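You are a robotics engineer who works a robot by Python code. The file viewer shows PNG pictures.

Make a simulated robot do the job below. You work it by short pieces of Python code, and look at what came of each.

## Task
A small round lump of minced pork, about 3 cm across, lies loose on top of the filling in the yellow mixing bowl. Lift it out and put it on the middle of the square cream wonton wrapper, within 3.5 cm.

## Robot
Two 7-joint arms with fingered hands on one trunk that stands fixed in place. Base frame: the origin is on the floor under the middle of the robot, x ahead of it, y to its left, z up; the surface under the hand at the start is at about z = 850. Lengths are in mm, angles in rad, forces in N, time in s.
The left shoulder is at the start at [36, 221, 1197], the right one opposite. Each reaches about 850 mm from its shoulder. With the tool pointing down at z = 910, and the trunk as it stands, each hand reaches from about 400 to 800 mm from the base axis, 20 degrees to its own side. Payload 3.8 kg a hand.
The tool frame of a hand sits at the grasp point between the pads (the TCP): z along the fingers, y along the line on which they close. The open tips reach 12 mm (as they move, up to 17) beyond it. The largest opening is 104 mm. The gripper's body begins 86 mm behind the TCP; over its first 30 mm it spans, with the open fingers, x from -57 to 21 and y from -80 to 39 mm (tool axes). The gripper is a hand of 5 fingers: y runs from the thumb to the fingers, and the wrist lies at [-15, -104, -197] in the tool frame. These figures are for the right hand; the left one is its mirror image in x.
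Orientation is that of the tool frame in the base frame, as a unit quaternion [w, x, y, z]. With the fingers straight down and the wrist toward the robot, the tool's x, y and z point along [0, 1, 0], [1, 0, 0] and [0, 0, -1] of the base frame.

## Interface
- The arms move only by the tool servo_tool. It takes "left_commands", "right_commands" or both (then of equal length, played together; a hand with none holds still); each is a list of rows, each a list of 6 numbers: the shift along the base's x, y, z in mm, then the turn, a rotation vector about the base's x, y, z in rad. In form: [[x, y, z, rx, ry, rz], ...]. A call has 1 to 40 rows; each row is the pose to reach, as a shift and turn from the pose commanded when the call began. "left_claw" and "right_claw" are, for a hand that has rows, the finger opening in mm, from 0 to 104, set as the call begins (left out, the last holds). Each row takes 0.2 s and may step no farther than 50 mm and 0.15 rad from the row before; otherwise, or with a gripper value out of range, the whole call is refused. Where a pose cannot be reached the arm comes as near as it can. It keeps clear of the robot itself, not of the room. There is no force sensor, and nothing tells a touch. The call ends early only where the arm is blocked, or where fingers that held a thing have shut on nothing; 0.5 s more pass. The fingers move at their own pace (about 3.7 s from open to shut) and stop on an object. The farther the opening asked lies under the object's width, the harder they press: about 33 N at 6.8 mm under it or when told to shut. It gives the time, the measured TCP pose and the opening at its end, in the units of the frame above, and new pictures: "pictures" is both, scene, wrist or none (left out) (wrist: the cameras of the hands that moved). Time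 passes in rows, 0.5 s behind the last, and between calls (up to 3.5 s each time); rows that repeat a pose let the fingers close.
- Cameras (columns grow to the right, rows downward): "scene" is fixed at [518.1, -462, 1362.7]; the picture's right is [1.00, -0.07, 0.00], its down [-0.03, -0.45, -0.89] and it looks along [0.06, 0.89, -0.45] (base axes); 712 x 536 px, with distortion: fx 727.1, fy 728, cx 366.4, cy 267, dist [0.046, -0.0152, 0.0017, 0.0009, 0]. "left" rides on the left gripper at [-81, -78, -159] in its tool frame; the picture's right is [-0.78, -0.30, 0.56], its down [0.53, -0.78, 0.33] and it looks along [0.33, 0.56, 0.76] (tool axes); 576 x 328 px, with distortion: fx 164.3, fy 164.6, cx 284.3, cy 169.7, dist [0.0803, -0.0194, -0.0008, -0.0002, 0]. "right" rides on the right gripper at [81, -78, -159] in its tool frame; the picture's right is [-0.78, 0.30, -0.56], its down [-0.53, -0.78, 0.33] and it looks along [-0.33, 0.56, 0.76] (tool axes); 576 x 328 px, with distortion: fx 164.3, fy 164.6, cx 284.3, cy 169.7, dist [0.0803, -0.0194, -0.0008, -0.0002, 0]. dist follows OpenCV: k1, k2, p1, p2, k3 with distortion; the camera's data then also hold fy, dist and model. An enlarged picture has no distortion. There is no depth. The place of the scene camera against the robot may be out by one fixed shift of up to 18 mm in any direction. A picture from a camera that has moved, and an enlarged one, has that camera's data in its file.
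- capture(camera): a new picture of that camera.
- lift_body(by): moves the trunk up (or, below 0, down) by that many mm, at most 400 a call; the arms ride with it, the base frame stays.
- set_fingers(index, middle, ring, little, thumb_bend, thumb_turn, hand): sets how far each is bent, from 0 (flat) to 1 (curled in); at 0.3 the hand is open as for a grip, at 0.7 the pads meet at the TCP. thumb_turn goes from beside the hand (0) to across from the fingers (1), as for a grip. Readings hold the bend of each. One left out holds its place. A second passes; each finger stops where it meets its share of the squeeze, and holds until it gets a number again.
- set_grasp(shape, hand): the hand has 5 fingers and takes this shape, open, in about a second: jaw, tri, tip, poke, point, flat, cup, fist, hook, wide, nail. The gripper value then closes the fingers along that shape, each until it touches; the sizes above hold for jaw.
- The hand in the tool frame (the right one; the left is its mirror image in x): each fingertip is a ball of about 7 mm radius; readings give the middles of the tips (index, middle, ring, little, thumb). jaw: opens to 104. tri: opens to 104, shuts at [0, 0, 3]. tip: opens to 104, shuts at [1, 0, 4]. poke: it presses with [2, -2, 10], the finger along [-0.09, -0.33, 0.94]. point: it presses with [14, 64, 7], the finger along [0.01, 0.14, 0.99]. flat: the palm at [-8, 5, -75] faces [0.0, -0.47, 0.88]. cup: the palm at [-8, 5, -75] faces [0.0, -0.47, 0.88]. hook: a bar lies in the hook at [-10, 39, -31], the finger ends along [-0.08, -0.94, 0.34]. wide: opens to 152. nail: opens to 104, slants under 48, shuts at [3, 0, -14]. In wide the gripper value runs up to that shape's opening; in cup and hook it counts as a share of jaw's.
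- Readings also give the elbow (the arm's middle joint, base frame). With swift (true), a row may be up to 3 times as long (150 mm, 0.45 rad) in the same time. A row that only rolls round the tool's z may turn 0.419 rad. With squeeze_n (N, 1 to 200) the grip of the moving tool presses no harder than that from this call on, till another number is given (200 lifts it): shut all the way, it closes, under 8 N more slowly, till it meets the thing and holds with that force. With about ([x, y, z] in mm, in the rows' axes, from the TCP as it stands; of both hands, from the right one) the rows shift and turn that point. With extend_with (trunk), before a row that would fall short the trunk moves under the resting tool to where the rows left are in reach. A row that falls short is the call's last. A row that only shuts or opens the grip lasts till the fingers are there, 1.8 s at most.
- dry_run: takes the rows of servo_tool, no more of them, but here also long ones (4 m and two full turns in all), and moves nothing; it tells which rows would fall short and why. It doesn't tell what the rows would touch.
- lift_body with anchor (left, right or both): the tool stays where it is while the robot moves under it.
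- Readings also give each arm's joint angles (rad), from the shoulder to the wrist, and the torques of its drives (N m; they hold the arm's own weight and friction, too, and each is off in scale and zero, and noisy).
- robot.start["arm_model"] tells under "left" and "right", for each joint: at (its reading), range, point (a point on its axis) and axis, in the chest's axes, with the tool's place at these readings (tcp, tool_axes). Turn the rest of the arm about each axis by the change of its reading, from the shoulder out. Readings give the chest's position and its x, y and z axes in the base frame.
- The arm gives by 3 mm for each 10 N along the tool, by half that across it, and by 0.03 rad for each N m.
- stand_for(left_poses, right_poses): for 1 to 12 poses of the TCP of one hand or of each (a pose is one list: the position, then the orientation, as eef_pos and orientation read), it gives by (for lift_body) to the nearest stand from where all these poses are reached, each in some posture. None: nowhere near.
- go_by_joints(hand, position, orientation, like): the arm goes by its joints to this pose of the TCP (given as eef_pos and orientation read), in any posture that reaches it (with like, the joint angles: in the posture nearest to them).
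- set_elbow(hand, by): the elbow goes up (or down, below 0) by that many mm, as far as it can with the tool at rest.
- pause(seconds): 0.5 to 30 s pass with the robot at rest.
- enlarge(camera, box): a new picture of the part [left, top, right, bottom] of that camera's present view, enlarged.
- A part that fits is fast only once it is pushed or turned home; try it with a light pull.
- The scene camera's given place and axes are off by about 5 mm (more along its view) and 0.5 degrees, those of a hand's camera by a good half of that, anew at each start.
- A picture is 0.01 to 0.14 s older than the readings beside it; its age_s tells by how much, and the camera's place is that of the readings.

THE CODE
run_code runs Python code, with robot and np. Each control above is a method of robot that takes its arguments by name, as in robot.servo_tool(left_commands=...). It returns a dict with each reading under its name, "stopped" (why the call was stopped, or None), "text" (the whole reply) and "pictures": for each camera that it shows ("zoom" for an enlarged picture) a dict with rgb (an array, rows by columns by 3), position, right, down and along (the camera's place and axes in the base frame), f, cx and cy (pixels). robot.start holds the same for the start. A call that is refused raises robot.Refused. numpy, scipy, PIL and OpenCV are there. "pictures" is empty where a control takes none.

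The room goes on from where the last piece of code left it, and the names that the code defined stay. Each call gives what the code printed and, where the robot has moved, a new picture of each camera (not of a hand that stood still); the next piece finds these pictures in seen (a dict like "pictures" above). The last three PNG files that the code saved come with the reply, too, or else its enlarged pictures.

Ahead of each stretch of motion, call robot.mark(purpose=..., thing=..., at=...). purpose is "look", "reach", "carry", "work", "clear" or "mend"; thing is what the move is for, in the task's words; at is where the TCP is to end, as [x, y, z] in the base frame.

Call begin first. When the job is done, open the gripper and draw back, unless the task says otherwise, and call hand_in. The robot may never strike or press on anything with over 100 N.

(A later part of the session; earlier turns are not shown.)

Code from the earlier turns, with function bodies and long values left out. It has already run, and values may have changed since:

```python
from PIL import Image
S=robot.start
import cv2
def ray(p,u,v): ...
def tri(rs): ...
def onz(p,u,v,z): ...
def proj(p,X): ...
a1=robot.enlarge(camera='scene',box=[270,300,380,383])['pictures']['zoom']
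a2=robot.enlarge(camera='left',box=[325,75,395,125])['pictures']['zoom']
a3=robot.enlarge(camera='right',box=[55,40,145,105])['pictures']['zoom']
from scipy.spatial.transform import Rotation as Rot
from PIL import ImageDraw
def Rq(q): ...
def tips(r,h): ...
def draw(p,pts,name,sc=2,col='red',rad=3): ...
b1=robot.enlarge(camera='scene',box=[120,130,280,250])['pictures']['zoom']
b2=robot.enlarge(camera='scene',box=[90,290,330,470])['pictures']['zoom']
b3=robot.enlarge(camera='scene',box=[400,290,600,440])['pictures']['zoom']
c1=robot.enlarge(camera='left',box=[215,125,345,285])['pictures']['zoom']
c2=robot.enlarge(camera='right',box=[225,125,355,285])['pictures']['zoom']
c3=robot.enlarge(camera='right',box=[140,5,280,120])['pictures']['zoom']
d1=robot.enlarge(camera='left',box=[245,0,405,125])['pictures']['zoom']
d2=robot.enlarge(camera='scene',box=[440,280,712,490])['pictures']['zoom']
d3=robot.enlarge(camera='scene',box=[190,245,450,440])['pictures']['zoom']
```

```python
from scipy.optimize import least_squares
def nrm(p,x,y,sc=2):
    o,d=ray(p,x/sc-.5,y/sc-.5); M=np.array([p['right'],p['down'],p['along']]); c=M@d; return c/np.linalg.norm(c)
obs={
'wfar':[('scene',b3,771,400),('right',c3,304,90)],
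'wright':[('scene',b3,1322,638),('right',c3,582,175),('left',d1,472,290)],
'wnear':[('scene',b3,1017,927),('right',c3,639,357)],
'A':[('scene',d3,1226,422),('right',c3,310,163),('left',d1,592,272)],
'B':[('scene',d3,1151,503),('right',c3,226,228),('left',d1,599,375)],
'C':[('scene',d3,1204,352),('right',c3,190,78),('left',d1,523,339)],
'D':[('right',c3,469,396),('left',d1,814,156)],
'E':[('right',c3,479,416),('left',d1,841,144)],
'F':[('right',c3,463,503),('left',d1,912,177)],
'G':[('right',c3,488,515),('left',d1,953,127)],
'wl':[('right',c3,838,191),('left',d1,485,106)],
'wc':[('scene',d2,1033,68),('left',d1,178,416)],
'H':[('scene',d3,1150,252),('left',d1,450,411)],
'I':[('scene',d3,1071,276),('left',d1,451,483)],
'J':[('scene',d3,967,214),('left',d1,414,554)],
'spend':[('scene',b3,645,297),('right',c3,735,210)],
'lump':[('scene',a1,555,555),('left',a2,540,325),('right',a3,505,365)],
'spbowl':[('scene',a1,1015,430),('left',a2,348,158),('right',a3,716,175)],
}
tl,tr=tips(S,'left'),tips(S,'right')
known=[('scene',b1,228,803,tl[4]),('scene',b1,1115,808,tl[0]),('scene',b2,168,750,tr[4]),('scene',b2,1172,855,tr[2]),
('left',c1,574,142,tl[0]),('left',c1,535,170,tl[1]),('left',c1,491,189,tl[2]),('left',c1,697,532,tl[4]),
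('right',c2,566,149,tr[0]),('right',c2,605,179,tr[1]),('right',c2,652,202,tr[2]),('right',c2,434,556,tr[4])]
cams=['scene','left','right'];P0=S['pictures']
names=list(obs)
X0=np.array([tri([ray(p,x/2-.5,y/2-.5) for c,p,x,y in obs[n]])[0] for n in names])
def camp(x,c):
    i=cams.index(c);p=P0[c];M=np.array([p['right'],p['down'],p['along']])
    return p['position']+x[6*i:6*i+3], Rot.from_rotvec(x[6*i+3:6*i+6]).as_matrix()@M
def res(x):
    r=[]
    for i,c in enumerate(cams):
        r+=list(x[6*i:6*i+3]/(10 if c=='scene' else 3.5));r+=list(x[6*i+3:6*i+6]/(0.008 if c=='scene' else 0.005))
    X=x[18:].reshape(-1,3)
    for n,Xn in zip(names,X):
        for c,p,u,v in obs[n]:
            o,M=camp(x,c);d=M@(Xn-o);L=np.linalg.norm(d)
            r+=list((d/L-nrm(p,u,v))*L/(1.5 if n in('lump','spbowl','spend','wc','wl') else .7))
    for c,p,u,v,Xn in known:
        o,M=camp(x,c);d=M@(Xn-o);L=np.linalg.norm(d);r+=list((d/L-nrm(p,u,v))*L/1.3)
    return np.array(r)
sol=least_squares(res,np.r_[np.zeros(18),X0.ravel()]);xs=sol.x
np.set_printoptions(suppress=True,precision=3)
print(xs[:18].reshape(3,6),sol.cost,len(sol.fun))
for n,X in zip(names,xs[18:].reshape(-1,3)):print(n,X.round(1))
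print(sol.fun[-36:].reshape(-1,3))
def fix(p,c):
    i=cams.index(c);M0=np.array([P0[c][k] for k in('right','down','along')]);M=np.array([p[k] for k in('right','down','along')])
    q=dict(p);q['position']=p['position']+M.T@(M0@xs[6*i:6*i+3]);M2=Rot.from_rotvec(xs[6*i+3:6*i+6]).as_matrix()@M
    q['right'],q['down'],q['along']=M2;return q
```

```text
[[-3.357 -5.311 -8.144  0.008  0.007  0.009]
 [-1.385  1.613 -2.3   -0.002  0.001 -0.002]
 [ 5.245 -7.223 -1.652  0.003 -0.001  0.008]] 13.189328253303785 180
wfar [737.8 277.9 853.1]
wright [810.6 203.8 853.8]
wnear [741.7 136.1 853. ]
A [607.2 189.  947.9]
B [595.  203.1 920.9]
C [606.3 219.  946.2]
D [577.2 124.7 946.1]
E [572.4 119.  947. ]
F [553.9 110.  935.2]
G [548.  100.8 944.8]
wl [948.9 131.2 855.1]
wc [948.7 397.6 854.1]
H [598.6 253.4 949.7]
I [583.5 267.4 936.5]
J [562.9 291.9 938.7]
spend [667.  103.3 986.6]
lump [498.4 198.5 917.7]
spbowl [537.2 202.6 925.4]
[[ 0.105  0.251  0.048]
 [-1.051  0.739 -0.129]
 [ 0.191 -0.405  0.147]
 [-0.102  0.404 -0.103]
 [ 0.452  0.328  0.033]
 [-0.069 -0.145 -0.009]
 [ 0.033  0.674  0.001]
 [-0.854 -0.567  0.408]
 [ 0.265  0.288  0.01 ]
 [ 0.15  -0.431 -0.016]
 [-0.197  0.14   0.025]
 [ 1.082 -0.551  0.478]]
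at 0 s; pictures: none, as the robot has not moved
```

```python
def R2(p,c,x,y,sc=2): return ray(fix(p,c),x/sc-.5,y/sc-.5)
def Z2(p,c,x,y,z,sc=2): return onz(fix(p,c),x/sc-.5,y/sc-.5,z)
W=np.array([Z2(b3,'scene',*uv,853.2) for uv in[(771,400),(1322,638),(1017,927),(442,652)]]);print(W,W.mean(0),np.linalg.norm(W-np.roll(W,1,0),axis=1))
rr=[R2(d3,'scene',*uv) for uv in[(165,176),(400,94),(660,69),(900,92),(1100,162),(1230,270),(1270,400),(1230,512),(1100,632),(900,716),(650,760),(70,645)]]
rr+=[R2(d1,'left',*uv) for uv in[(345,620),(400,450),(545,268),(760,130),(1050,60)]]+[R2(c1,'left',*uv) for uv in[(583,20),(640,130),(840,190),(1140,100)]]
rr+=[R2(c3,'right',*uv) for uv in[(175,0),(400,205),(532,470),(490,645)]]+[R2(P0['left'],'left',485,60,1)]
def rres(x):
    return [np.linalg.norm((o+d*(x[2]-o[2])/d[2])[:2]-x[:2])-x[3] for o,d in rr]
s=least_squares(rres,[490,200,960,125]);print(s.x,s.fun);bowl=s.x
print('spoon tip',tri([R2(a1,'scene',855,505),R2(a2,'left',318,280),R2(a3,'right',585,185)]))
print('spoon neck',tri([R2(a1,'scene',1165,415),R2(a2,'left',352,42),R2(a3,'right',840,150)]))
# lump visual hull
sil={'scene':(a1,[(335,550),(360,480),(385,450),(440,435),(560,428),(640,430),(710,455),(735,540),(762,600),(755,628),(690,652),(590,655),(530,678),(420,665),(380,625)]),
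'left':(a2,[(405,350),(430,285),(450,238),(500,215),(540,196),(580,208),(600,235),(655,255),(672,315),(650,355),(625,392),(590,425),(515,460),(485,440),(455,412),(415,400)]),
'right':(a3,[(285,362),(305,330),(390,275),(450,250),(560,265),(620,290),(690,345),(714,385),(700,415),(648,435),(640,468),(555,495),(420,465),(355,435),(310,400)])}
g=np.stack(np.meshgrid(np.arange(470,530,1.),np.arange(170,230,1.),np.arange(895,945,1.),indexing='ij'),-1).reshape(-1,3)
ok=np.ones(len(g),bool)
for c,(p,pl) in sil.items():
    m=np.zeros((1100,1500),np.uint8);cv2.fillPoly(m,[np.array(pl)],1);m=cv2.dilate(m,np.ones((7,7),np.uint8))
    uv=((proj(fix(p,c),g)+.5)*2).astype(int);ok&=m[uv[:,1].clip(0,1099),uv[:,0].clip(0,1499)]>0
H=g[ok]
for z in np.unique(H[:,2])[::2]:
    h=H[H[:,2]==z];print(z,len(h),h.min(0)[:2],h.max(0)[:2])
for c,(p,pl) in sil.items(): print(c,[tuple(Z2(p,c,*uv,913)[:2].tolist()) for uv in pl])
print('lobe',tri([R2(a1,'scene',590,650),R2(a3,'right',645,432)]),tri([R2(a2,'left',515,440),R2(a3,'right',290,365)]))
```

```text
[[737.9 278.1 853.2]
 [811.  204.7 853.2]
 [741.7 135.9 853.2]
 [667.9 208.7 853.2]] [739.625 206.85  853.2  ] [ 98.572 103.591  97.652 103.664]
[488.382 204.769 954.817 128.576] [-1.085  0.676  0.673  1.608  1.207  0.06  -0.656 -0.423  0.467  0.298
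  0.348  0.364 -0.995 -2.185  0.442 -0.067 -1.231 -0.527 -0.25  -0.534
  1.122  1.698 -1.388  0.464  0.976 -1.062]
spoon tip (array([527.2, 212.9, 916.3]), [4.4, 2.8, 1.7])
spoon neck (array([548.8, 194.1, 931.5]), [1.4, 0.8, 0.8])
900.0 17 [496. 206.] [512. 210.]
902.0 101 [493. 203.] [516. 212.]
904.0 201 [491. 200.] [516. 212.]
906.0 310 [489. 197.] [516. 213.]
908.0 420 [487. 194.] [516. 213.]
910.0 541 [485. 191.] [516. 214.]
912.0 660 [484. 188.] [516. 214.]
914.0 783 [482. 185.] [516. 214.]
916.0 898 [481. 183.] [516. 215.]
918.0 893 [481. 183.] [516. 213.]
920.0 841 [481. 184.] [515. 212.]
922.0 744 [481. 185.] [514. 211.]
924.0 634 [481. 185.] [513. 208.]
926.0 489 [482. 186.] [512. 205.]
928.0 353 [482. 186.] [509. 202.]
930.0 232 [483. 187.] [507. 199.]
932.0 120 [484. 188.] [504. 196.]
934.0 35 [485. 189.] [501. 192.]
scene [(480.1, 207.3), (482.0, 218.1), (484.0, 222.7), (488.7, 224.9), (499.1, 225.4), (506.0, 224.7), (512.0, 220.4), (514.0, 207.0), (516.2, 197.7), (515.5, 193.5), (510.0, 190.2), (501.7, 190.3), (496.8, 187.1), (487.6, 189.5), (484.2, 195.7)]
left [(513.1, 210.8), (520.0, 203.1), (524.8, 197.2), (522.6, 190.9), (520.9, 185.9), (514.7, 183.7), (508.6, 184.4), (500.1, 181.7), (490.2, 185.3), (487.0, 190.3), (484.4, 195.3), (483.3, 200.8), (485.8, 210.0), (491.6, 211.0), (498.6, 211.4), (504.6, 214.0)]
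right [(484.7, 213.6), (489.8, 215.7), (502.9, 217.1), (510.8, 216.7), (518.2, 209.5), (520.1, 203.7), (518.9, 194.0), (515.6, 188.4), (510.4, 186.2), (503.4, 187.3), (498.5, 184.5), (488.5, 186.8), (482.2, 197.0), (481.1, 203.2), (482.0, 208.8)]
lobe (array([501.8, 185.8, 916.4]), [0.1, 0.1]) (array([482.7, 209.5, 919. ]), [0.8, 0.8])
at 0 s; pictures: none, as the robot has not moved
```

```python
def Rd(yaw,pitch=0):
    return Rot.from_euler('z',yaw,degrees=True).as_matrix()@Rot.from_euler('y',-pitch,degrees=True).as_matrix()@np.array([[0,1,0],[1,0,0],[0,0,-1.]])
def quat(R):
    q=Rot.from_matrix(R).as_quat();return [q[3],q[0],q[1],q[2]]
p0=np.array(S['left_eef_pos']);R0=Rq(S['left_orientation'])
def row(p,R,pa=None,Ra=None):
    pa=p0 if pa is None else pa;Ra=R0 if Ra is None else Ra
    return [float(v) for v in np.r_[np.array(p)-pa,Rot.from_matrix(R@Ra.T).as_rotvec()]]
for yaw in(-55,60,80):
    r=robot.dry_run(left_commands=[row([498,199,1000],Rd(yaw)),row([498,199,921],Rd(yaw)),row([498,199,1010],Rd(yaw)),row([720,207,1000],Rd(0)),row([740,207,863],Rd(0))])
    print(yaw,r)
xx,yy=np.meshgrid(np.arange(445,555,.2),np.arange(254,144,-.2))
ims=[]
for c,p in(('scene',a1),('left',a2),('right',a3)):
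    uv=proj(fix(p,c),np.stack([xx.ravel(),yy.ravel(),np.full(xx.size,917.)],1)).reshape(*xx.shape,2).astype(np.float32)
    ims.append(cv2.remap(p['rgb'],uv[...,0],uv[...,1],cv2.INTER_CUBIC))
Image.fromarray(np.hstack(ims)).save('o.png')
```

```text
-55 {'stopped': None, 'text': 'every row is in reach\nleft fingertips at the last pose, as now bent (base frame): [[799.0, 202.0, 861.0], [800.0, 219.0, 860.0], [801.0, 236.0, 864.0], [798.0, 251.0, 883.0], [682.0, 208.0, 862.0]]', 'every row is in reach': '', 'left fingertips at the last pose, as now bent (base frame)': [[799.0, 202.0, 861.0], [800.0, 219.0, 860.0], [801.0, 236.0, 864.0], [798.0, 251.0, 883.0], [682.0, 208.0, 862.0]], 'pictures': {}}
60 {'stopped': None, 'text': 'every row is in reach\nleft fingertips at the last pose, as now bent (base frame): [[799.0, 202.0, 861.0], [800.0, 219.0, 860.0], [801.0, 236.0, 864.0], [798.0, 251.0, 883.0], [682.0, 208.0, 862.0]]', 'every row is in reach': '', 'left fingertips at the last pose, as now bent (base frame)': [[799.0, 202.0, 861.0], [800.0, 219.0, 860.0], [801.0, 236.0, 864.0], [798.0, 251.0, 883.0], [682.0, 208.0, 862.0]], 'pictures': {}}
80 {'stopped': None, 'text': 'every row is in reach\nleft fingertips at the last pose, as now bent (base frame): [[799.0, 202.0, 861.0], [800.0, 219.0, 860.0], [801.0, 236.0, 864.0], [798.0, 251.0, 883.0], [682.0, 208.0, 862.0]]', 'every row is in reach': '', 'left fingertips at the last pose, as now bent (base frame)': [[799.0, 202.0, 861.0], [800.0, 219.0, 860.0], [801.0, 236.0, 864.0], [798.0, 251.0, 883.0], [682.0, 208.0, 862.0]], 'pictures': {}}
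at 0 s; pictures: scene, o.png
```

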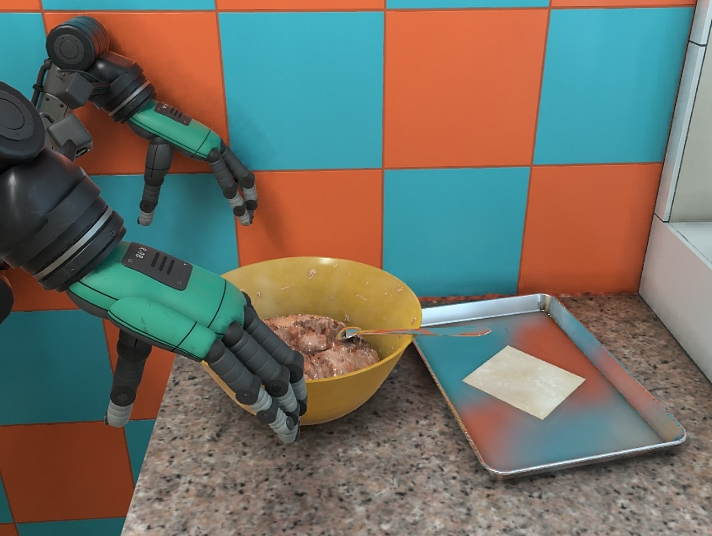

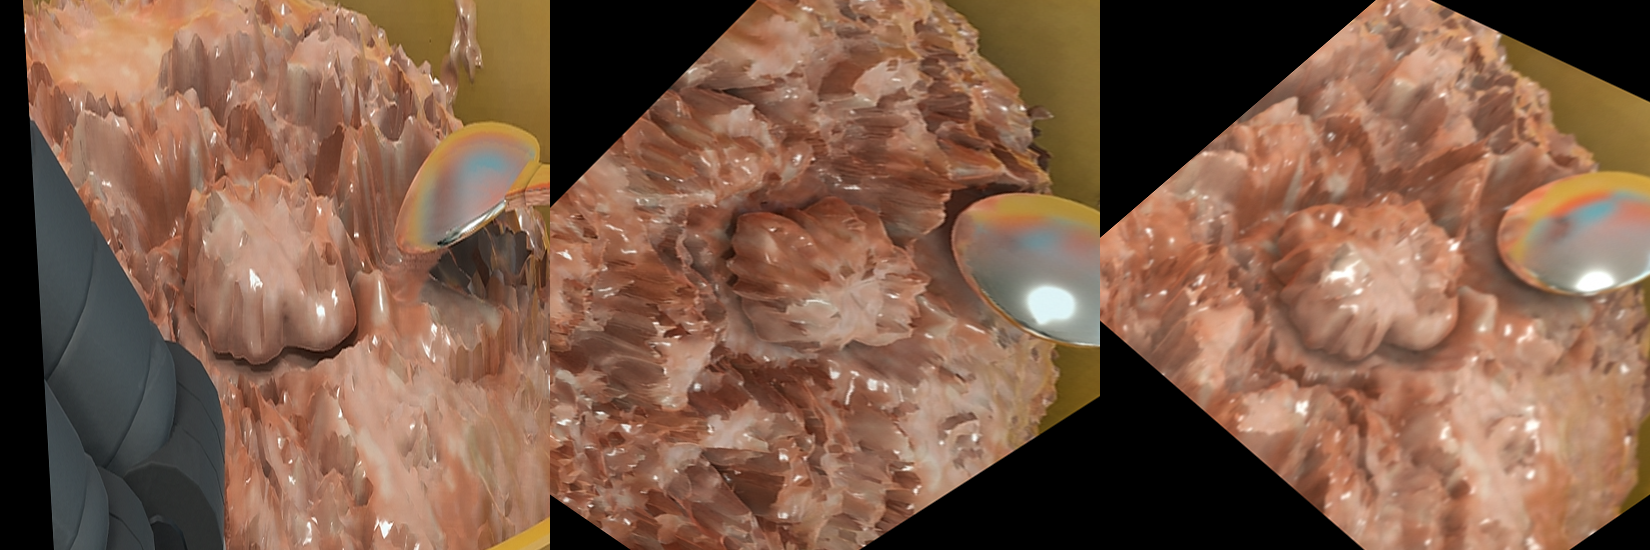

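```python
e1=robot.enlarge(camera='scene',box=[0,0,290,230])['pictures']['zoom']
pts=[P0['left']['position'],p0+R0@[15,-104,-197],P0['right']['position'],S['left_elbow']]
draw(fix(e1,'scene'),pts,'z1.png',rad=6);print(proj(fix(e1,'scene'),pts)*2,e1['f'])
```

```text
[[ 398.887  472.286]
 [ 369.86   207.347]
 [ 388.596  728.144]
 [-181.499 1330.29 ]] 1713.6
at 0 s; pictures: z1.png
```

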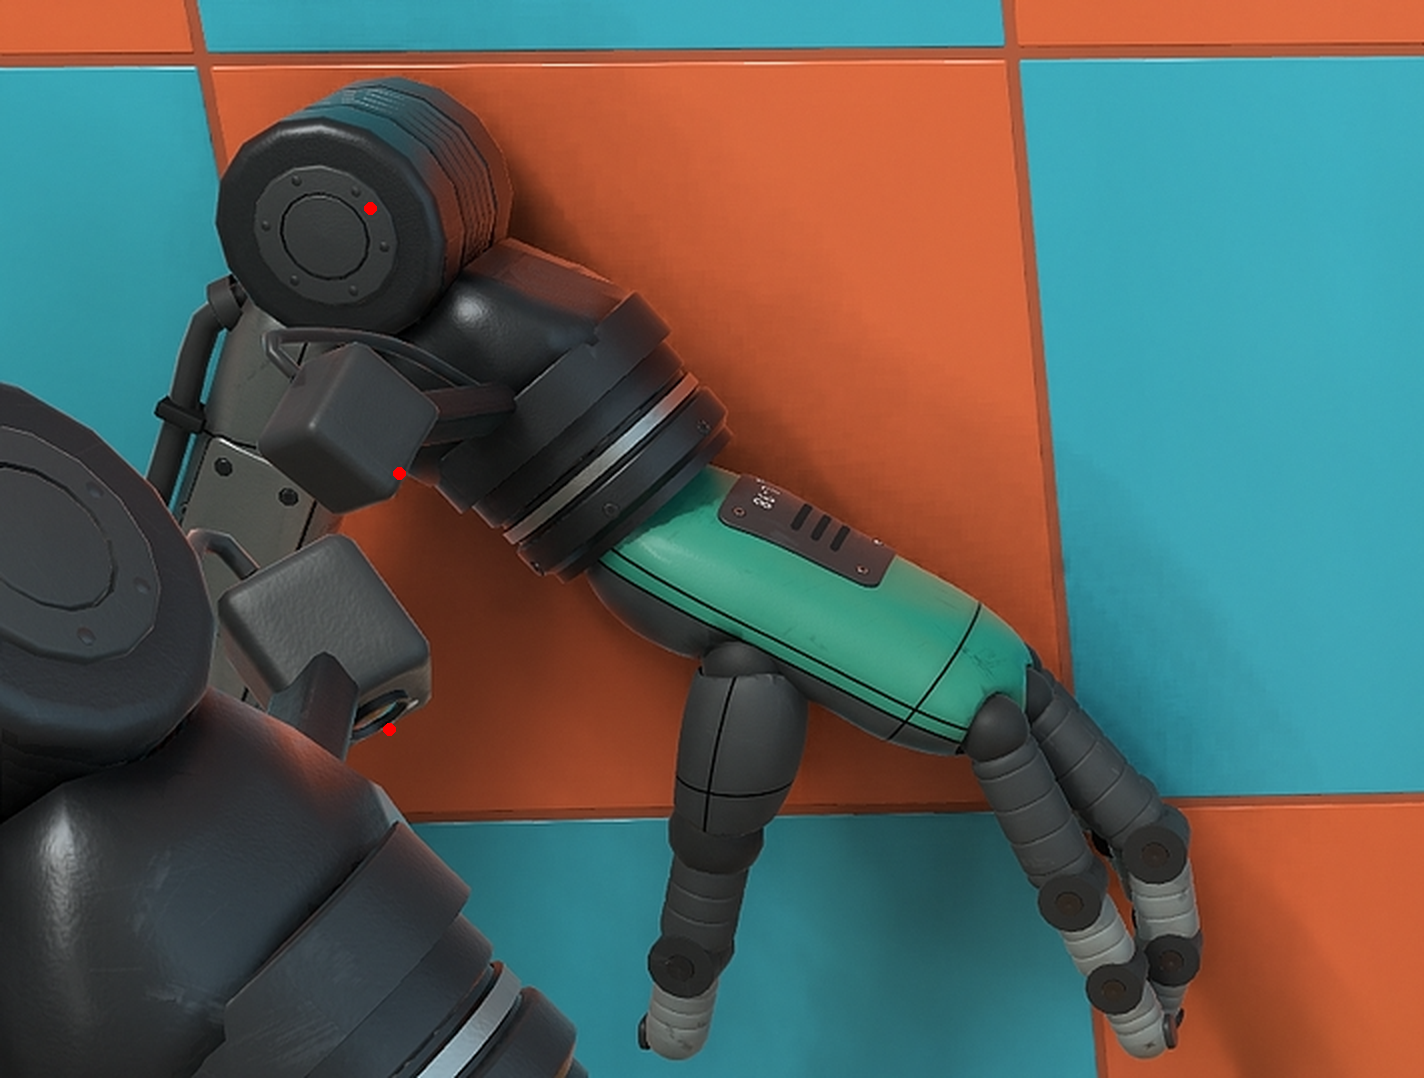

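```python
print('wall',Z2(c1,'left',718,496,851))
def sm(t): t=np.clip(t,0,1);return t*t*(3-2*t)
L=np.array([499,199,917.]);YAW=80
goal=L-Rd(YAW)@[2,0,0];goal[2]=960
N=16;rows=[]
for i in range(1,N+1):
    t=i/N;p=p0+(goal-p0)*sm(t/.9);p[2]=p0[2]+(goal[2]-p0[2])*sm((t-.5)/.5)
    rows.append(row(p,Rd(YAW*sm((t-.05)/.95))))
print(np.abs(np.diff(np.array(rows),axis=0)).max(0))
dr=robot.dry_run(left_commands=rows);print(dr['text'])
if 'every row is in reach' in dr['text']:
    robot.mark(purpose='reach',thing='lump of minced pork',at=[float(goal[0]),float(goal[1]),923.])
    r=robot.set_grasp(shape='tri',hand='left');print(r['left_fingertips'])
    r=robot.servo_tool(left_commands=rows,left_claw=46);print(r['text'])
    pc,Rc=goal.copy(),Rd(YAW)
```

```text
wall [331.2 397.  851. ]
[14.438 14.55   8.702  0.     0.     0.138]
every row is in reach
left fingertips at the last pose, as now bent (base frame): [[518.0, 255.0, 958.0], [501.0, 259.0, 957.0], [485.0, 263.0, 961.0], [469.0, 263.0, 980.0], [492.0, 141.0, 959.0]]
[[-9.1, 58.1, 2.7], [9.1, 59.8, 4.1], [25.2, -7.2, -51.7], [36.7, -8.2, -55.4], [0.6, -58.2, 2.1]]
time_s: 2.8
left_eef_pos: [367.5, 331.8, 1006.2]
left_orientation: [0.0, 0.704, 0.711, -0.004]
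left_finger_gap: 40.7
left_shape: tri
left_bend: [0.54, 0.54, 0.98, 0.99, 0.54, 1.0]
left_fingertips: [[-8.4, 28.2, 3.8], [8.6, 28.1, 3.8], [24.8, -7.0, -59.7], [35.5, -7.1, -66.5], [-0.3, -26.8, 3.1]]
left_joint angles: [0.173, 0.319, 0.475, 2.477, 0.557, -2.004, -0.012]
left_joint torques: [6.99, 6.26, 1.72, 4.21, -0.19, 0.5, 0.01]
left_elbow: [81.3, 326.8, 927.2]
right_eef_pos: [427.8, -55.7, 1031.3]
right_orientation: [0.0, 0.708, 0.706, 0.001]
right_finger_gap: 103.8
right_shape: jaw
right_bend: [0.3, 0.3, 0.3, 0.3, 0.3, 0.97]
right_fingertips: [[6.0, 57.5, 2.2], [-10.9, 58.9, 3.5], [-28.3, 58.8, 0.0], [-42.9, 57.2, -19.0], [-0.3, -58.8, 1.0]]
right_joint angles: [1.272, 0.644, -1.11, 2.236, 0.785, -1.813, 1.295]
right_joint torques: [10.92, 1.05, 8.96, 1.29, -0.4, 0.53, -0.05]
right_elbow: [270.9, -376.0, 1116.8]
left joints allow a turn about the tool's z of: [3.665, -0.175]
trunk travel left (down, up): [-273.0, 184.0]
chest position: [-3.1, -1.0, 1201.8]
chest axes: [[0.9959, 0.0003, -0.0903], [-0.0001, 1.0, 0.0015], [0.0903, -0.0015, 0.9959]]
stopped in row 3 (left hand): the arm was blocked; the commanded pose is now the measured one
at 3 s; pictures: scene, left
```

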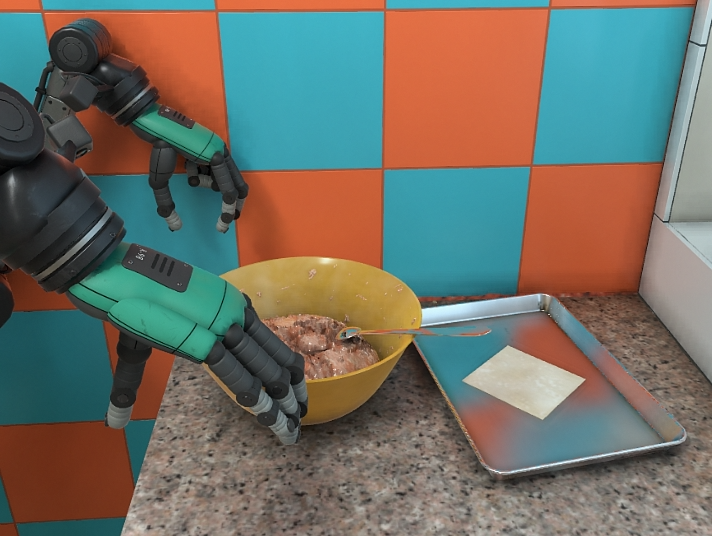

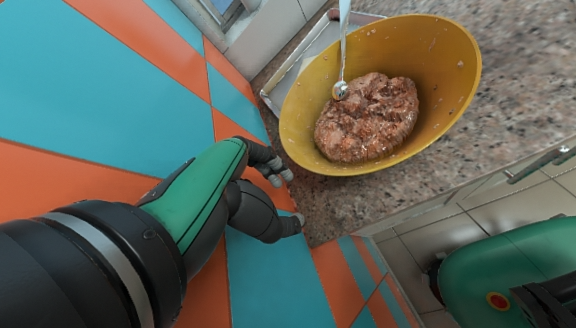

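```python
AM=S['arm_model']
def fk(h,q,rd):
    m=AM[h];R=np.eye(3);t=np.zeros(3);pts=[]
    for a,p,d in zip(m['axis'],m['point'],np.array(q)-m['at']):
        p=np.array(p);pts.append(R@p+t)
        Ri=Rot.from_rotvec(np.array(a)/np.linalg.norm(a)*d).as_matrix();t=R@(p-Ri@p)+t;R=R@Ri
    C=np.array(rd['chest axes']).T;c=np.array(rd['chest position'])
    return C@(R@m['tcp']+t)+c,C@R@np.array(m['tool_axes']).T,np.array(pts)@C.T+c
print(fk('left',r['left_joint angles'],r))
def swiv(pts):
    s,e,w=pts[1],pts[3],pts[5];n=(w-s)/np.linalg.norm(w-s);dn=np.array([0,0,-1.]);dn-=n*(dn@n);dn/=np.linalg.norm(dn);o=np.cross(n,dn)
    return np.arctan2((e-s)@o,(e-s)@dn)
def ik(h,p,R,sw,q0,rd):
    def f(q):
        a,b,pts=fk(h,q,rd);return np.r_[a-p,200*Rot.from_matrix(b@R.T).as_rotvec(),200*(swiv(pts)-sw)]
    s=least_squares(f,q0);return s.x,fk(h,s.x,rd)[2],s.cost
q0=np.array(S['left_joint angles']);print('swivel',np.degrees(swiv(fk('left',q0,S)[2])),np.degrees(swiv(fk('left',r['left_joint angles'],r)[2])),np.degrees(swiv(fk('right',S['right_joint angles'],S)[2])))
for nm,p,R in[('start',p0,R0),('row3',p0+rows[2][:3],Rot.from_rotvec(rows[2][3:]).as_matrix()@R0),('hover',goal,Rd(80)),('grasp',[500,199,923],Rd(80)),('grasp-60',[500,199,923],Rd(-60)),('place',[740,207,865],Rd(35))]:
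    print(nm);q=q0
    for sw in(-10,0,10,20,30,40,50,60,70):
        q,pts,c=ik('left',np.array(p),R,np.radians(sw),q,S);print(' ',sw,q.round(2),pts[3].round(),round(c,2))
print(robot.stand_for(right_poses=[[499,199,923]+quat(Rd(80)),[740,207,865]+quat(Rd(20))]]))
f1=robot.enlarge(camera='scene',box=[90,290,330,470])['pictures']['zoom']
Image.fromarray((f1['rgb']//2+b2['rgb']//2)).save('z1.png')
```

```text
Traceback (most recent call last):
  File "code11", line 22
    print(robot.stand_for(right_poses=[[499,199,923]+quat(Rd(80)),[740,207,865]+quat(Rd(20))]]))
                                                                                             ^
SyntaxError: closing parenthesis ']' does not match opening parenthesis '('
at 3 s; pictures: none, as the robot has not moved
```

```python
AM=S['arm_model']
def fk(h,q,rd):
    m=AM[h];R=np.eye(3);t=np.zeros(3);pts=[]
    for a,p,d in zip(m['axis'],m['point'],np.array(q)-m['at']):
        p=np.array(p);pts.append(R@p+t)
        Ri=Rot.from_rotvec(np.array(a)/np.linalg.norm(a)*d).as_matrix();t=R@(p-Ri@p)+t;R=R@Ri
    C=np.array(rd['chest axes']).T;c=np.array(rd['chest position'])
    return C@(R@m['tcp']+t)+c,C@R@np.array(m['tool_axes']).T,np.array(pts)@C.T+c
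print(fk('left',r['left_joint angles'],r))
def swiv(pts):
    s,e,w=pts[1],pts[3],pts[5];n=(w-s)/np.linalg.norm(w-s);dn=np.array([0,0,-1.]);dn-=n*(dn@n);dn/=np.linalg.norm(dn);o=np.cross(n,dn)
    return np.arctan2((e-s)@o,(e-s)@dn)
def ik(h,p,R,sw,q0,rd):
    def f(q):
        a,b,pts=fk(h,q,rd);return np.r_[a-p,200*Rot.from_matrix(b@R.T).as_rotvec(),200*(swiv(pts)-sw)]
    s=least_squares(f,q0);return s.x,fk(h,s.x,rd)[2],s.cost
q0=np.array(S['left_joint angles']);print('swivel',np.degrees(swiv(fk('left',q0,S)[2])),np.degrees(swiv(fk('left',r['left_joint angles'],r)[2])),np.degrees(swiv(fk('right',S['right_joint angles'],S)[2])))
for nm,p,R in[('start',p0,R0),('row3',p0+rows[2][:3],Rot.from_rotvec(rows[2][3:]).as_matrix()@R0),('hover',goal,Rd(80)),('grasp',[500,199,923],Rd(80)),('grasp-60',[500,199,923],Rd(-60)),('place',[740,207,865],Rd(35))]:
    print(nm);q=q0
    for sw in(-10,0,10,20,30,40,50,60,70):
        q,pts,c=ik('left',np.array(p),R,np.radians(sw),q,S);print(' ',sw,q.round(2),pts[3].round(),round(c,2))
def pose(p,R): return [float(v) for v in list(p)+quat(R)]
print(robot.stand_for(right_poses=[pose([499,199,923],Rd(80)),pose([740,207,865],Rd(20))]))
f1=robot.enlarge(camera='scene',box=[90,290,330,470])['pictures']['zoom']
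Image.fromarray((f1['rgb']//2+b2['rgb']//2)).save('z1.png')
```

```text
(array([ 367.018,  331.816, 1007.113]), array([[-0.008,  1.   , -0.006],
       [ 1.   ,  0.008, -0.006],
       [-0.006, -0.006, -1.   ]]), array([[  36.54 ,  151.012, 1198.633],
       [  36.541,  220.111, 1198.837],
       [  43.367,  247.629, 1115.971],
       [  85.26 ,  324.897,  928.964],
       [ 157.188,  342.856, 1008.974],
       [ 263.697,  347.267, 1204.859],
       [ 296.476,  347.265, 1160.774]]))
swivel 14.715943295612105 13.966010154983678 -69.07236977757448
start
  -10 [ 0.37 -0.03  0.56  2.48  0.2  -2.15 -0.43] [141. 228. 924.] 0.0
  0 [ 0.29  0.12  0.53  2.48  0.37 -2.1  -0.25] [116. 270. 919.] 0.0
  10 [ 0.2   0.26  0.51  2.48  0.53 -2.04 -0.09] [ 91. 311. 924.] 0.0
  20 [ 0.11  0.41  0.51  2.48  0.66 -1.95  0.05] [ 66. 352. 936.] 0.0
  30 [ 0.02  0.56  0.52  2.48  0.78 -1.85  0.18] [ 43. 389. 957.] 0.0
  40 [-0.09  0.71  0.55  2.48  0.88 -1.73  0.28] [ 22. 423. 985.] 0.0
  50 [-0.22  0.85  0.61  2.48  0.97 -1.61  0.38] [   3.  452. 1020.] 0.0
  60 [-0.4   0.99  0.71  2.48  1.04 -1.47  0.46] [ -12.  476. 1060.] 0.0
  70 [-0.64  1.11  0.89  2.48  1.11 -1.34  0.54] [ -24.  493. 1104.] 0.0
row3
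  -10 [ 0.37 -0.06  0.45  2.48  0.07 -2.1  -0.34] [142. 217. 924.] 0.0
  0 [ 0.3   0.1   0.42  2.48  0.24 -2.08 -0.17] [122. 261. 920.] 0.0
  10 [ 0.23  0.25  0.4   2.48  0.4  -2.03  0.  ] [102. 305. 924.] 0.0
  20 [ 0.16  0.41  0.39  2.48  0.54 -1.96  0.15] [ 82. 348. 937.] 0.0
  30 [ 0.09  0.57  0.38  2.48  0.66 -1.87  0.29] [ 63. 388. 957.] 0.0
  40 [ 0.01  0.73  0.4   2.48  0.77 -1.77  0.41] [ 45. 424. 985.] 0.0
  50 [-0.09  0.88  0.44  2.48  0.86 -1.65  0.52] [  30.  455. 1020.] 0.0
  60 [-0.23  1.04  0.51  2.48  0.94 -1.53  0.62] [  17.  480. 1060.] 0.0
  70 [-0.44  1.18  0.67  2.48  1.01 -1.4   0.7 ] [   7.  498. 1104.] 0.0
hover
  -10 [ 0.61 -0.28 -0.13  1.71 -0.98 -2.07  1.07] [200. 136. 970.] 0.0
  0 [ 0.64 -0.15 -0.23  1.71 -0.81 -2.17  1.16] [210. 172. 966.] 0.0
  10 [ 0.68 -0.01 -0.34  1.71 -0.62 -2.25  1.28] [220. 207. 970.] 0.0
  20 [ 0.73  0.11 -0.45  1.71 -0.4  -2.32  1.42] [231. 242. 979.] 0.0
  30 [ 0.8   0.24 -0.57  1.71 -0.17 -2.35  1.59] [241. 274. 995.] 0.0
  40 [ 0.88  0.35 -0.7   1.71  0.08 -2.36  1.76] [ 251.  303. 1016.] 0.0
  50 [ 0.99  0.45 -0.84  1.71  0.32 -2.33  1.93] [ 261.  327. 1043.] 0.0
  60 [ 1.11  0.53 -1.01  1.71  0.55 -2.28  2.09] [ 269.  347. 1073.] 0.0
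  70 [ 1.26  0.59 -1.19  1.71  0.75 -2.2   2.21] [ 276.  362. 1107.] 0.0
grasp
  -10 [ 0.54 -0.26 -0.14  1.7  -0.94 -2.02  1.14] [184. 141. 957.] 0.0
  0 [ 0.57 -0.13 -0.24  1.7  -0.77 -2.11  1.23] [193. 176. 954.] 0.0
  10 [ 0.61  0.   -0.35  1.7  -0.59 -2.19  1.35] [204. 211. 957.] 0.0
  20 [ 0.66  0.13 -0.46  1.7  -0.38 -2.24  1.49] [215. 245. 967.] 0.0
  30 [ 0.73  0.25 -0.58  1.7  -0.16 -2.28  1.64] [227. 277. 982.] 0.0
  40 [ 0.82  0.36 -0.72  1.7   0.07 -2.28  1.8 ] [ 239.  305. 1003.] 0.0
  50 [ 0.93  0.45 -0.86  1.7   0.3  -2.26  1.96] [ 250.  329. 1029.] 0.0
  60 [ 1.05  0.53 -1.03  1.7   0.51 -2.21  2.11] [ 261.  348. 1058.] 0.0
  70 [ 1.2   0.59 -1.22  1.7   0.7  -2.14  2.23] [ 270.  361. 1091.] 0.0
grasp-60
  -10 [ 0.56 -0.06  0.26  1.77  0.48 -1.96 -1.03] [193. 210. 950.] 0.0
  0 [ 0.53  0.08  0.16  1.77  0.64 -1.89 -0.91] [185. 248. 946.] 0.0
  10 [ 0.51  0.22  0.06  1.77  0.79 -1.81 -0.81] [179. 285. 950.] 0.0
  20 [ 0.51  0.36 -0.04  1.77  0.92 -1.71 -0.73] [174. 322. 960.] 0.0
  30 [ 0.53  0.5  -0.15  1.77  1.05 -1.61 -0.66] [171. 357. 976.] 0.0
  40 [ 0.56  0.64 -0.27  1.77  1.16 -1.49 -0.6 ] [169. 389. 997.] 0.0
  50 [ 0.62  0.77 -0.41  1.77  1.28 -1.37 -0.56] [ 169.  416. 1024.] 0.0
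  60 [ 0.73  0.9  -0.59  1.77  1.39 -1.25 -0.52] [ 171.  439. 1055.] 0.0
  70 [ 0.88  1.01 -0.82  1.77  1.5  -1.12 -0.51] [ 174.  456. 1089.] 0.0
place
  -10 [ 1.48 -0.   -1.92  0.19  1.31 -0.91  1.06] [ 320.  192. 1133.] 7.96
  0 [ 1.48 -0.   -1.93  0.19  1.31 -0.91  1.06] [ 320.  192. 1133.] 7.96
  10 [ 1.48 -0.   -1.93  0.19  1.31 -0.91  1.06] [ 320.  192. 1133.] 7.96
  20 [ 1.48 -0.   -1.93  0.19  1.31 -0.91  1.06] [ 320.  192. 1133.] 7.96
  30 [ 1.48 -0.   -1.93  0.19  1.31 -0.91  1.06] [ 320.  192. 1133.] 7.96
  40 [ 1.48 -0.   -1.93  0.19  1.31 -0.91  1.06] [ 320.  192. 1133.] 7.96
  50 [ 1.48 -0.   -1.93  0.19  1.31 -0.91  1.06] [ 320.  192. 1133.] 7.96
  60 [ 1.48 -0.   -1.93  0.19  1.31 -0.91  1.06] [ 320.  192. 1133.] 7.96
  70 [ 1.48 -0.   -1.93  0.19  1.31 -0.91  1.06] [ 320.  192. 1133.] 7.96
{'stopped': None, 'text': 'by: None', 'by': None, 'pictures': {}}
at 3 s; pictures: scene, z1.png
```

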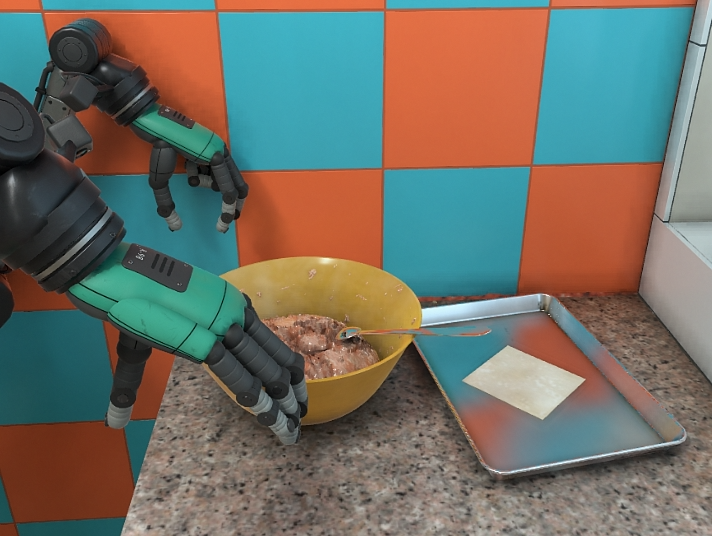

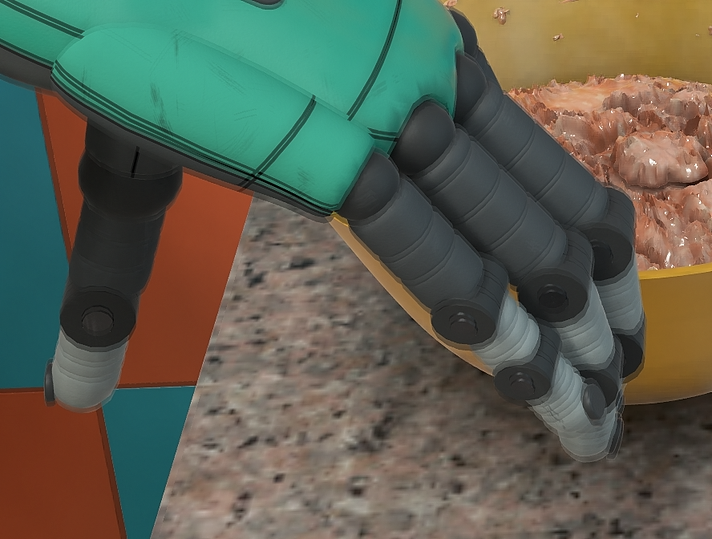

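```python
qc=np.array(r['left_joint angles']);YAW=-80
hand=np.array([[x,y,z] for x in(-24,58) for y,z in[(-52,-129),(30,-85),(45,-35),(-52,-60)]]+[[x,y,11] for x in(-16,16) for y in(-35,36)])
for sw,hz in((0,975),(5,975),(0,965)):
    qh,pts,c=ik('left',np.array([499,199,hz]),Rd(YAW),np.radians(sw),qc,r);print(sw,hz,qh,pts[3],pts[5])
    for t in np.linspace(0,1,11):
        p,R,pts=fk('left',qc+(qh-qc)*t,r);hp=p+hand@R.T
        drim=np.hypot(np.linalg.norm(hp[:,:2]-bowl[:2],axis=1)-bowl[3],hp[:,2]-bowl[2]).min()
        print('  ',round(t,1),p.round(),'elbow y',pts[3,1].round(),'wrist y',pts[5,1].round(),'hand y',hp[:,1].max().round(),'rim',drim.round(),'low',hp[:,2].min().round())
for yaw,pit in((-10,0),(-10,4),(-15,4)):
    for z in(865,990):
        print(yaw,pit,z,[np.round(v,2) if np.ndim(v)<2 else v[3].round() for v in ik('left',np.array([739,207,z]),Rd(yaw,pit),0,qh,r)])
f2=robot.enlarge(camera='scene',box=[130,130,280,245])['pictures']['zoom']
pl,Rl=np.array(r['left_eef_pos']),Rq(r['left_orientation'])
draw(fix(f2,'scene'),np.vstack([tips(r,'left')]+[pl+Rl@[27,y,-30] for y in(-10,0,10,20,30,40)]),'z1.png')
```

```text
0 975 [ 0.722  0.107  0.147  1.637  0.783 -2.119 -1.102] [231.23  255.878 982.075] [ 495.716  304.454 1172.197]
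   0.0 [ 367.  332. 1007.] elbow y 325.0 wrist y 347.0 hand y 391.0 rim 43.0 low 996.0
   0.1 [381. 325. 998.] elbow y 318.0 wrist y 354.0 hand y 390.0 rim 31.0 low 986.0
   0.2 [395. 316. 990.] elbow y 312.0 wrist y 357.0 hand y 386.0 rim 22.0 low 977.0
   0.3 [409. 306. 984.] elbow y 305.0 wrist y 359.0 hand y 379.0 rim 23.0 low 970.0
   0.4 [423. 294. 979.] elbow y 298.0 wrist y 358.0 hand y 370.0 rim 20.0 low 964.0
   0.5 [437. 281. 975.] elbow y 291.0 wrist y 355.0 hand y 358.0 rim 12.0 low 960.0
   0.6 [451. 267. 973.] elbow y 284.0 wrist y 349.0 hand y 343.0 rim 20.0 low 958.0
   0.7 [464. 251. 971.] elbow y 277.0 wrist y 341.0 hand y 326.0 rim 39.0 low 958.0
   0.8 [476. 234. 971.] elbow y 270.0 wrist y 331.0 hand y 306.0 rim 59.0 low 958.0
   0.9 [488. 217. 973.] elbow y 263.0 wrist y 319.0 hand y 284.0 rim 77.0 low 961.0
   1.0 [499. 199. 975.] elbow y 256.0 wrist y 304.0 hand y 260.0 rim 70.0 low 964.0
5 975 [ 0.714  0.173  0.092  1.637  0.87  -2.075 -1.054] [228.046 273.47  982.853] [ 495.715  304.454 1172.197]
   0.0 [ 367.  332. 1007.] elbow y 325.0 wrist y 347.0 hand y 391.0 rim 43.0 low 996.0
   0.1 [382. 323. 999.] elbow y 320.0 wrist y 352.0 hand y 388.0 rim 32.0 low 986.0
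   0.2 [396. 313. 991.] elbow y 315.0 wrist y 355.0 hand y 383.0 rim 23.0 low 978.0
   0.3 [411. 302. 986.] elbow y 310.0 wrist y 356.0 hand y 375.0 rim 29.0 low 972.0
   0.4 [425. 289. 981.] elbow y 305.0 wrist y 355.0 hand y 365.0 rim 20.0 low 966.0
   0.5 [439. 276. 977.] elbow y 300.0 wrist y 351.0 hand y 353.0 rim 14.0 low 963.0
   0.6 [452. 262. 975.] elbow y 294.0 wrist y 345.0 hand y 338.0 rim 25.0 low 961.0
   0.7 [465. 247. 973.] elbow y 289.0 wrist y 337.0 hand y 321.0 rim 44.0 low 960.0
   0.8 [477. 231. 973.] elbow y 284.0 wrist y 328.0 hand y 302.0 rim 63.0 low 960.0
   0.9 [489. 215. 974.] elbow y 279.0 wrist y 317.0 hand y 282.0 rim 77.0 low 962.0
   1.0 [499. 199. 975.] elbow y 273.0 wrist y 304.0 hand y 260.0 rim 70.0 low 964.0
0 965 [ 0.702  0.104  0.149  1.634  0.773 -2.103 -1.12 ] [227.036 255.108 978.255] [ 495.716  304.454 1162.197]
   0.0 [ 367.  332. 1007.] elbow y 325.0 wrist y 347.0 hand y 391.0 rim 43.0 low 996.0
   0.1 [381. 325. 997.] elbow y 318.0 wrist y 354.0 hand y 390.0 rim 31.0 low 985.0
   0.2 [395. 317. 989.] elbow y 311.0 wrist y 358.0 hand y 386.0 rim 21.0 low 975.0
   0.3 [409. 307. 982.] elbow y 305.0 wrist y 359.0 hand y 380.0 rim 21.0 low 967.0
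   0.4 [423. 295. 976.] elbow y 298.0 wrist y 358.0 hand y 371.0 rim 18.0 low 961.0
   0.5 [437. 282. 971.] elbow y 291.0 wrist y 355.0 hand y 359.0 rim 8.0 low 956.0
   0.6 [451. 267. 967.] elbow y 284.0 wrist y 349.0 hand y 344.0 rim 17.0 low 953.0
   0.7 [464. 252. 965.] elbow y 277.0 wrist y 341.0 hand y 326.0 rim 38.0 low 951.0
   0.8 [476. 235. 964.] elbow y 269.0 wrist y 331.0 hand y 306.0 rim 58.0 low 951.0
   0.9 [488. 217. 964.] elbow y 262.0 wrist y 319.0 hand y 284.0 rim 71.0 low 952.0
   1.0 [499. 199. 965.] elbow y 255.0 wrist y 304.0 hand y 260.0 rim 62.0 low 954.0
-10 0 865 [array([ 1.2 ,  0.03,  0.01,  0.44,  0.16, -0.93, -0.26]), array([ 311.,  229., 1096.]), np.float64(0.0)]
-10 0 990 [array([ 1.27,  0.03,  0.01,  0.7 ,  0.13, -1.25, -0.21]), array([ 318.,  229., 1115.]), np.float64(0.0)]
-10 4 865 [array([ 1.08,  0.03,  0.02,  0.65,  0.17, -0.94, -0.26]), array([ 296.,  230., 1063.]), np.float64(0.0)]
-10 4 990 [array([ 1.18,  0.03,  0.02,  0.85,  0.15, -1.24, -0.21]), array([ 309.,  230., 1090.]), np.float64(0.0)]
-15 4 865 [array([ 1.11,  0.05,  0.03,  0.59,  0.26, -0.93, -0.4 ]), array([ 301.,  234., 1071.]), np.float64(0.0)]
-15 4 990 [array([ 1.2 ,  0.05,  0.02,  0.81,  0.22, -1.23, -0.31]), array([ 311.,  235., 1096.]), np.float64(0.0)]
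at 3 s; pictures: z1.png
```

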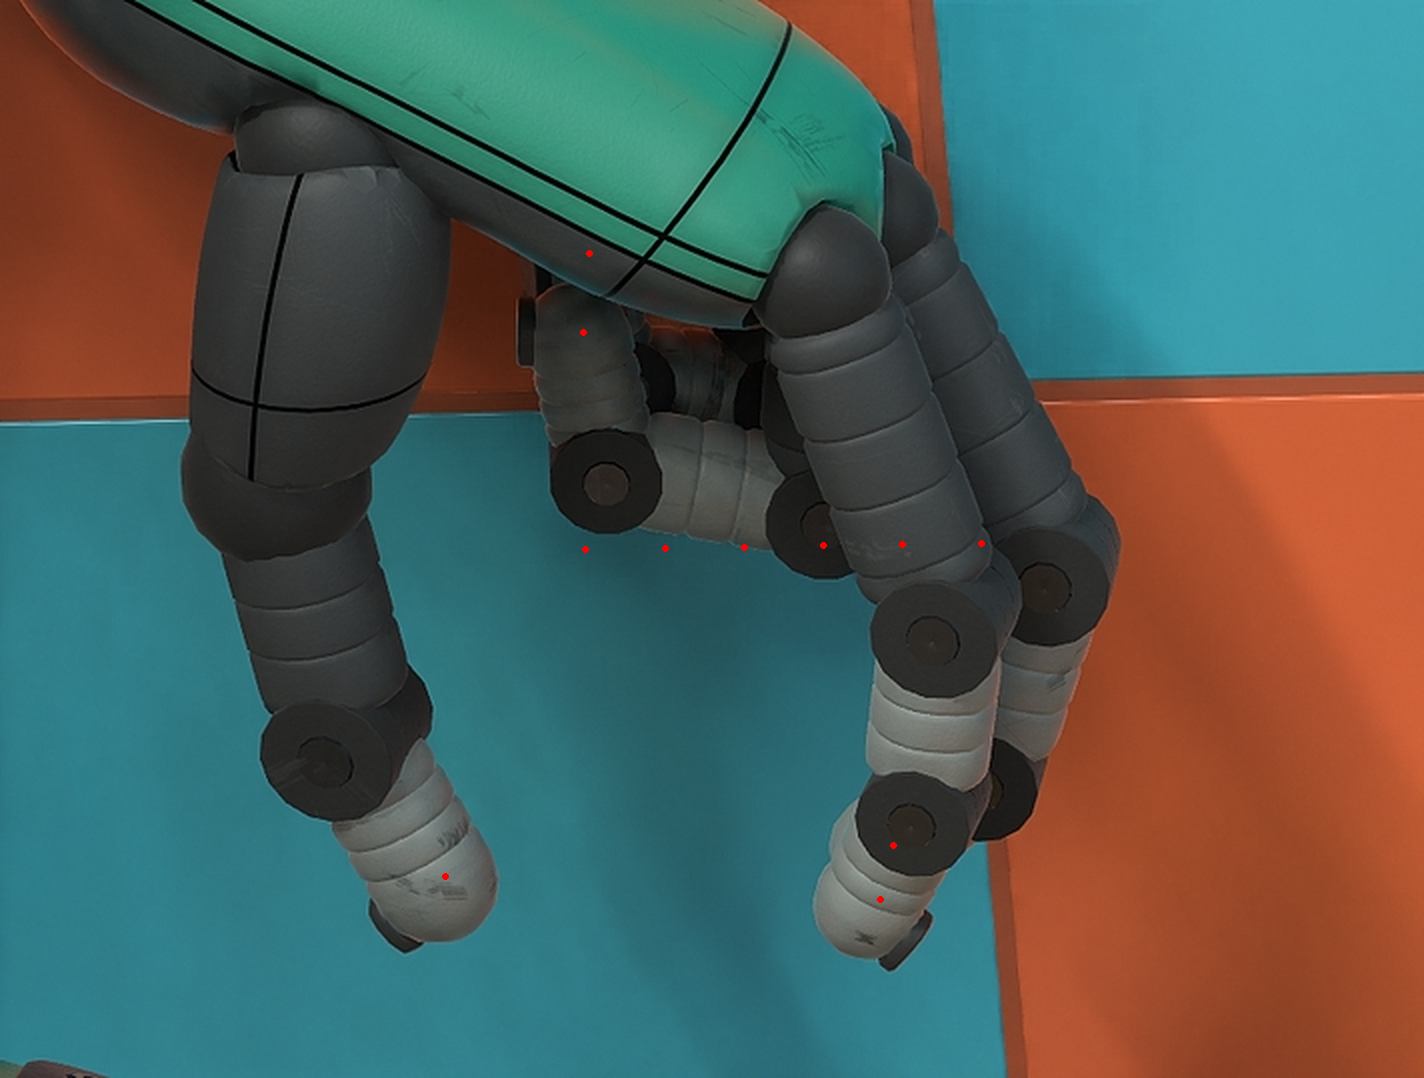

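```python
def Rr(yaw,roll=0,pitch=0): return Rd(yaw,pitch)@Rot.from_euler('y',roll,degrees=True).as_matrix()
def axes(h,q,rd):
    m=AM[h];R=np.eye(3);out=[];C=np.array(rd['chest axes']).T
    for a,d in zip(m['axis'],np.array(q)-m['at']):
        out.append(C@R@a);R=R@Rot.from_rotvec(np.array(a)/np.linalg.norm(a)*d).as_matrix()
    return np.array(out)
def chk(qa,qb,rd):
    o=[]
    for t in np.linspace(0,1,21):
        q=qa+(qb-qa)*t;p,R,pts=fk('left',q,rd);hp=p+hand@R.T;ax=axes('left',q,rd)
        ext=lambda a,h,rad:abs(a[1])*h+np.sqrt(max(0,1-a[1]**2))*rad
        drim=np.hypot(np.linalg.norm(hp[:,:2]-bowl[:2],axis=1)-bowl[3],hp[:,2]-bowl[2]).min()
        o.append([pts[3,1]+ext(ax[3],45,45),pts[5,1]+ext(ax[5],35,26),hp[:,1].max(),drim])
    o=np.array(o);return o[0,:3].round(),o[:,:3].max(0).round(),o[-1,:3].round(),o[:,3].min().round()
print(Rr(-68,8)[:,2])
for yaw,roll,z,sw in[(-68,8,985,10),(-65,8,980,12),(-60,8,985,10),(-50,8,990,8),(-45,8,990,5),(-45,4,990,8),(-68,4,950,10),(-68,4,923,10),(-65,4,923,10)]:
    qh,pts,c=ik('left',np.array([499,199,z]),Rr(yaw,roll),np.radians(sw),qc,r);print(yaw,roll,z,sw,qh.round(2),pts[3].round(),chk(qc,qh,r))
```

```text
[ 0.129  0.052 -0.99 ]
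-68 8 985 10 [ 0.6   0.23  0.06  1.86  0.83 -1.91 -0.89] [201. 289. 965.] (array([387., 383., 391.]), array([387., 385., 391.]), array([343., 335., 266.]), np.float64(25.0))
-65 8 980 12 [ 0.57  0.26  0.04  1.89  0.82 -1.87 -0.83] [194. 295. 963.] (array([387., 383., 391.]), array([387., 384., 391.]), array([350., 332., 267.]), np.float64(25.0))
-60 8 985 10 [ 0.57  0.22  0.05  1.92  0.75 -1.88 -0.77] [193. 286. 960.] (array([387., 383., 391.]), array([387., 383., 391.]), array([340., 326., 269.]), np.float64(26.0))
-50 8 990 8 [ 0.55  0.18  0.05  1.99  0.62 -1.87 -0.65] [190. 274. 954.] (array([387., 383., 391.]), array([387., 383., 391.]), array([327., 314., 270.]), np.float64(28.0))
-45 8 990 5 [ 0.54  0.13  0.06  2.01  0.51 -1.88 -0.61] [188. 259. 950.] (array([387., 383., 391.]), array([387., 383., 391.]), array([310., 306., 270.]), np.float64(26.0))
-45 4 990 8 [ 0.56  0.18  0.05  1.97  0.62 -1.88 -0.54] [192. 275. 956.] (array([387., 383., 391.]), array([387., 383., 391.]), array([328., 316., 274.]), np.float64(27.0))
-68 4 950 10 [ 0.56  0.22  0.06  1.79  0.83 -1.88 -0.92] [192. 287. 959.] (array([387., 383., 391.]), array([387., 388., 391.]), array([341., 340., 267.]), np.float64(10.0))
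-68 4 923 10 [ 0.51  0.22  0.06  1.77  0.81 -1.83 -0.96] [179. 285. 951.] (array([387., 383., 391.]), array([387., 389., 391.]), array([339., 340., 267.]), np.float64(3.0))
-65 4 923 10 [ 0.49  0.21  0.06  1.8   0.79 -1.81 -0.92] [176. 284. 948.] (array([387., 383., 391.]), array([387., 388., 391.]), array([338., 338., 269.]), np.float64(4.0))
at 3 s; pictures: none, as the robot has not moved
```

```python
YAW=-66;pc=np.array([499,199,978.]);Rc=Rr(YAW,8)
qh,pts,c=ik('left',pc,Rc,np.radians(11),qc,r);print(qh,chk(qc,qh,r))
robot.mark(purpose='reach',thing='lump of minced pork',at=[499.,199.,923.])
r=robot.go_by_joints(hand='left',position=pc.tolist(),orientation=[float(v) for v in quat(Rc)],like=qh.tolist());print(r['text'])
```

```text
[ 0.574  0.241  0.048  1.878  0.815 -1.881 -0.861] (array([387., 383., 391.]), array([387., 385., 391.]), array([346., 333., 266.]), np.float64(23.0))
time_s: 3.9
left_eef_pos: [406.5, 297.4, 1006.9]
left_orientation: [-0.005, 0.802, 0.598, 0.015]
left_finger_gap: 45.1
left_shape: tri
left_bend: [0.53, 0.52, 0.95, 0.96, 0.53, 1.0]
left_fingertips: [[-9.5, 29.9, 4.3], [8.3, 30.8, 4.1], [25.3, -6.7, -55.0], [36.0, -8.3, -61.6], [0.6, -31.4, 3.1]]
left_joint angles: [0.267, 0.379, 0.33, 2.349, 0.674, -1.925, -0.143]
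left_joint torques: [8.37, 6.15, 2.61, 4.45, 0.03, 0.71, -0.06]
left_elbow: [110.3, 336.9, 937.4]
right_eef_pos: [427.8, -54.5, 1029.7]
right_orientation: [0.0, 0.707, 0.707, 0.0]
right_finger_gap: 103.8
right_shape: jaw
right_bend: [0.3, 0.3, 0.3, 0.3, 0.3, 0.97]
right_fingertips: [[6.0, 57.5, 2.2], [-10.9, 58.9, 3.5], [-28.3, 58.8, 0.0], [-42.9, 57.2, -19.0], [-0.3, -58.8, 1.0]]
right_joint angles: [1.272, 0.639, -1.112, 2.234, 0.784, -1.815, 1.297]
right_joint torques: [11.3, 0.4, 8.71, 0.97, -0.48, 0.38, -0.01]
right_elbow: [272.4, -374.1, 1114.8]
trunk travel left (down, up): [-273.0, 184.0]
chest position: [-4.6, -0.7, 1200.5]
chest axes: [[0.996, 0.0001, -0.0898], [0.0, 1.0, 0.0007], [0.0898, -0.0007, 0.996]]
stopped (left hand): the arm was blocked; the commanded pose is now the measured one
at 4 s; pictures: scene, left
```

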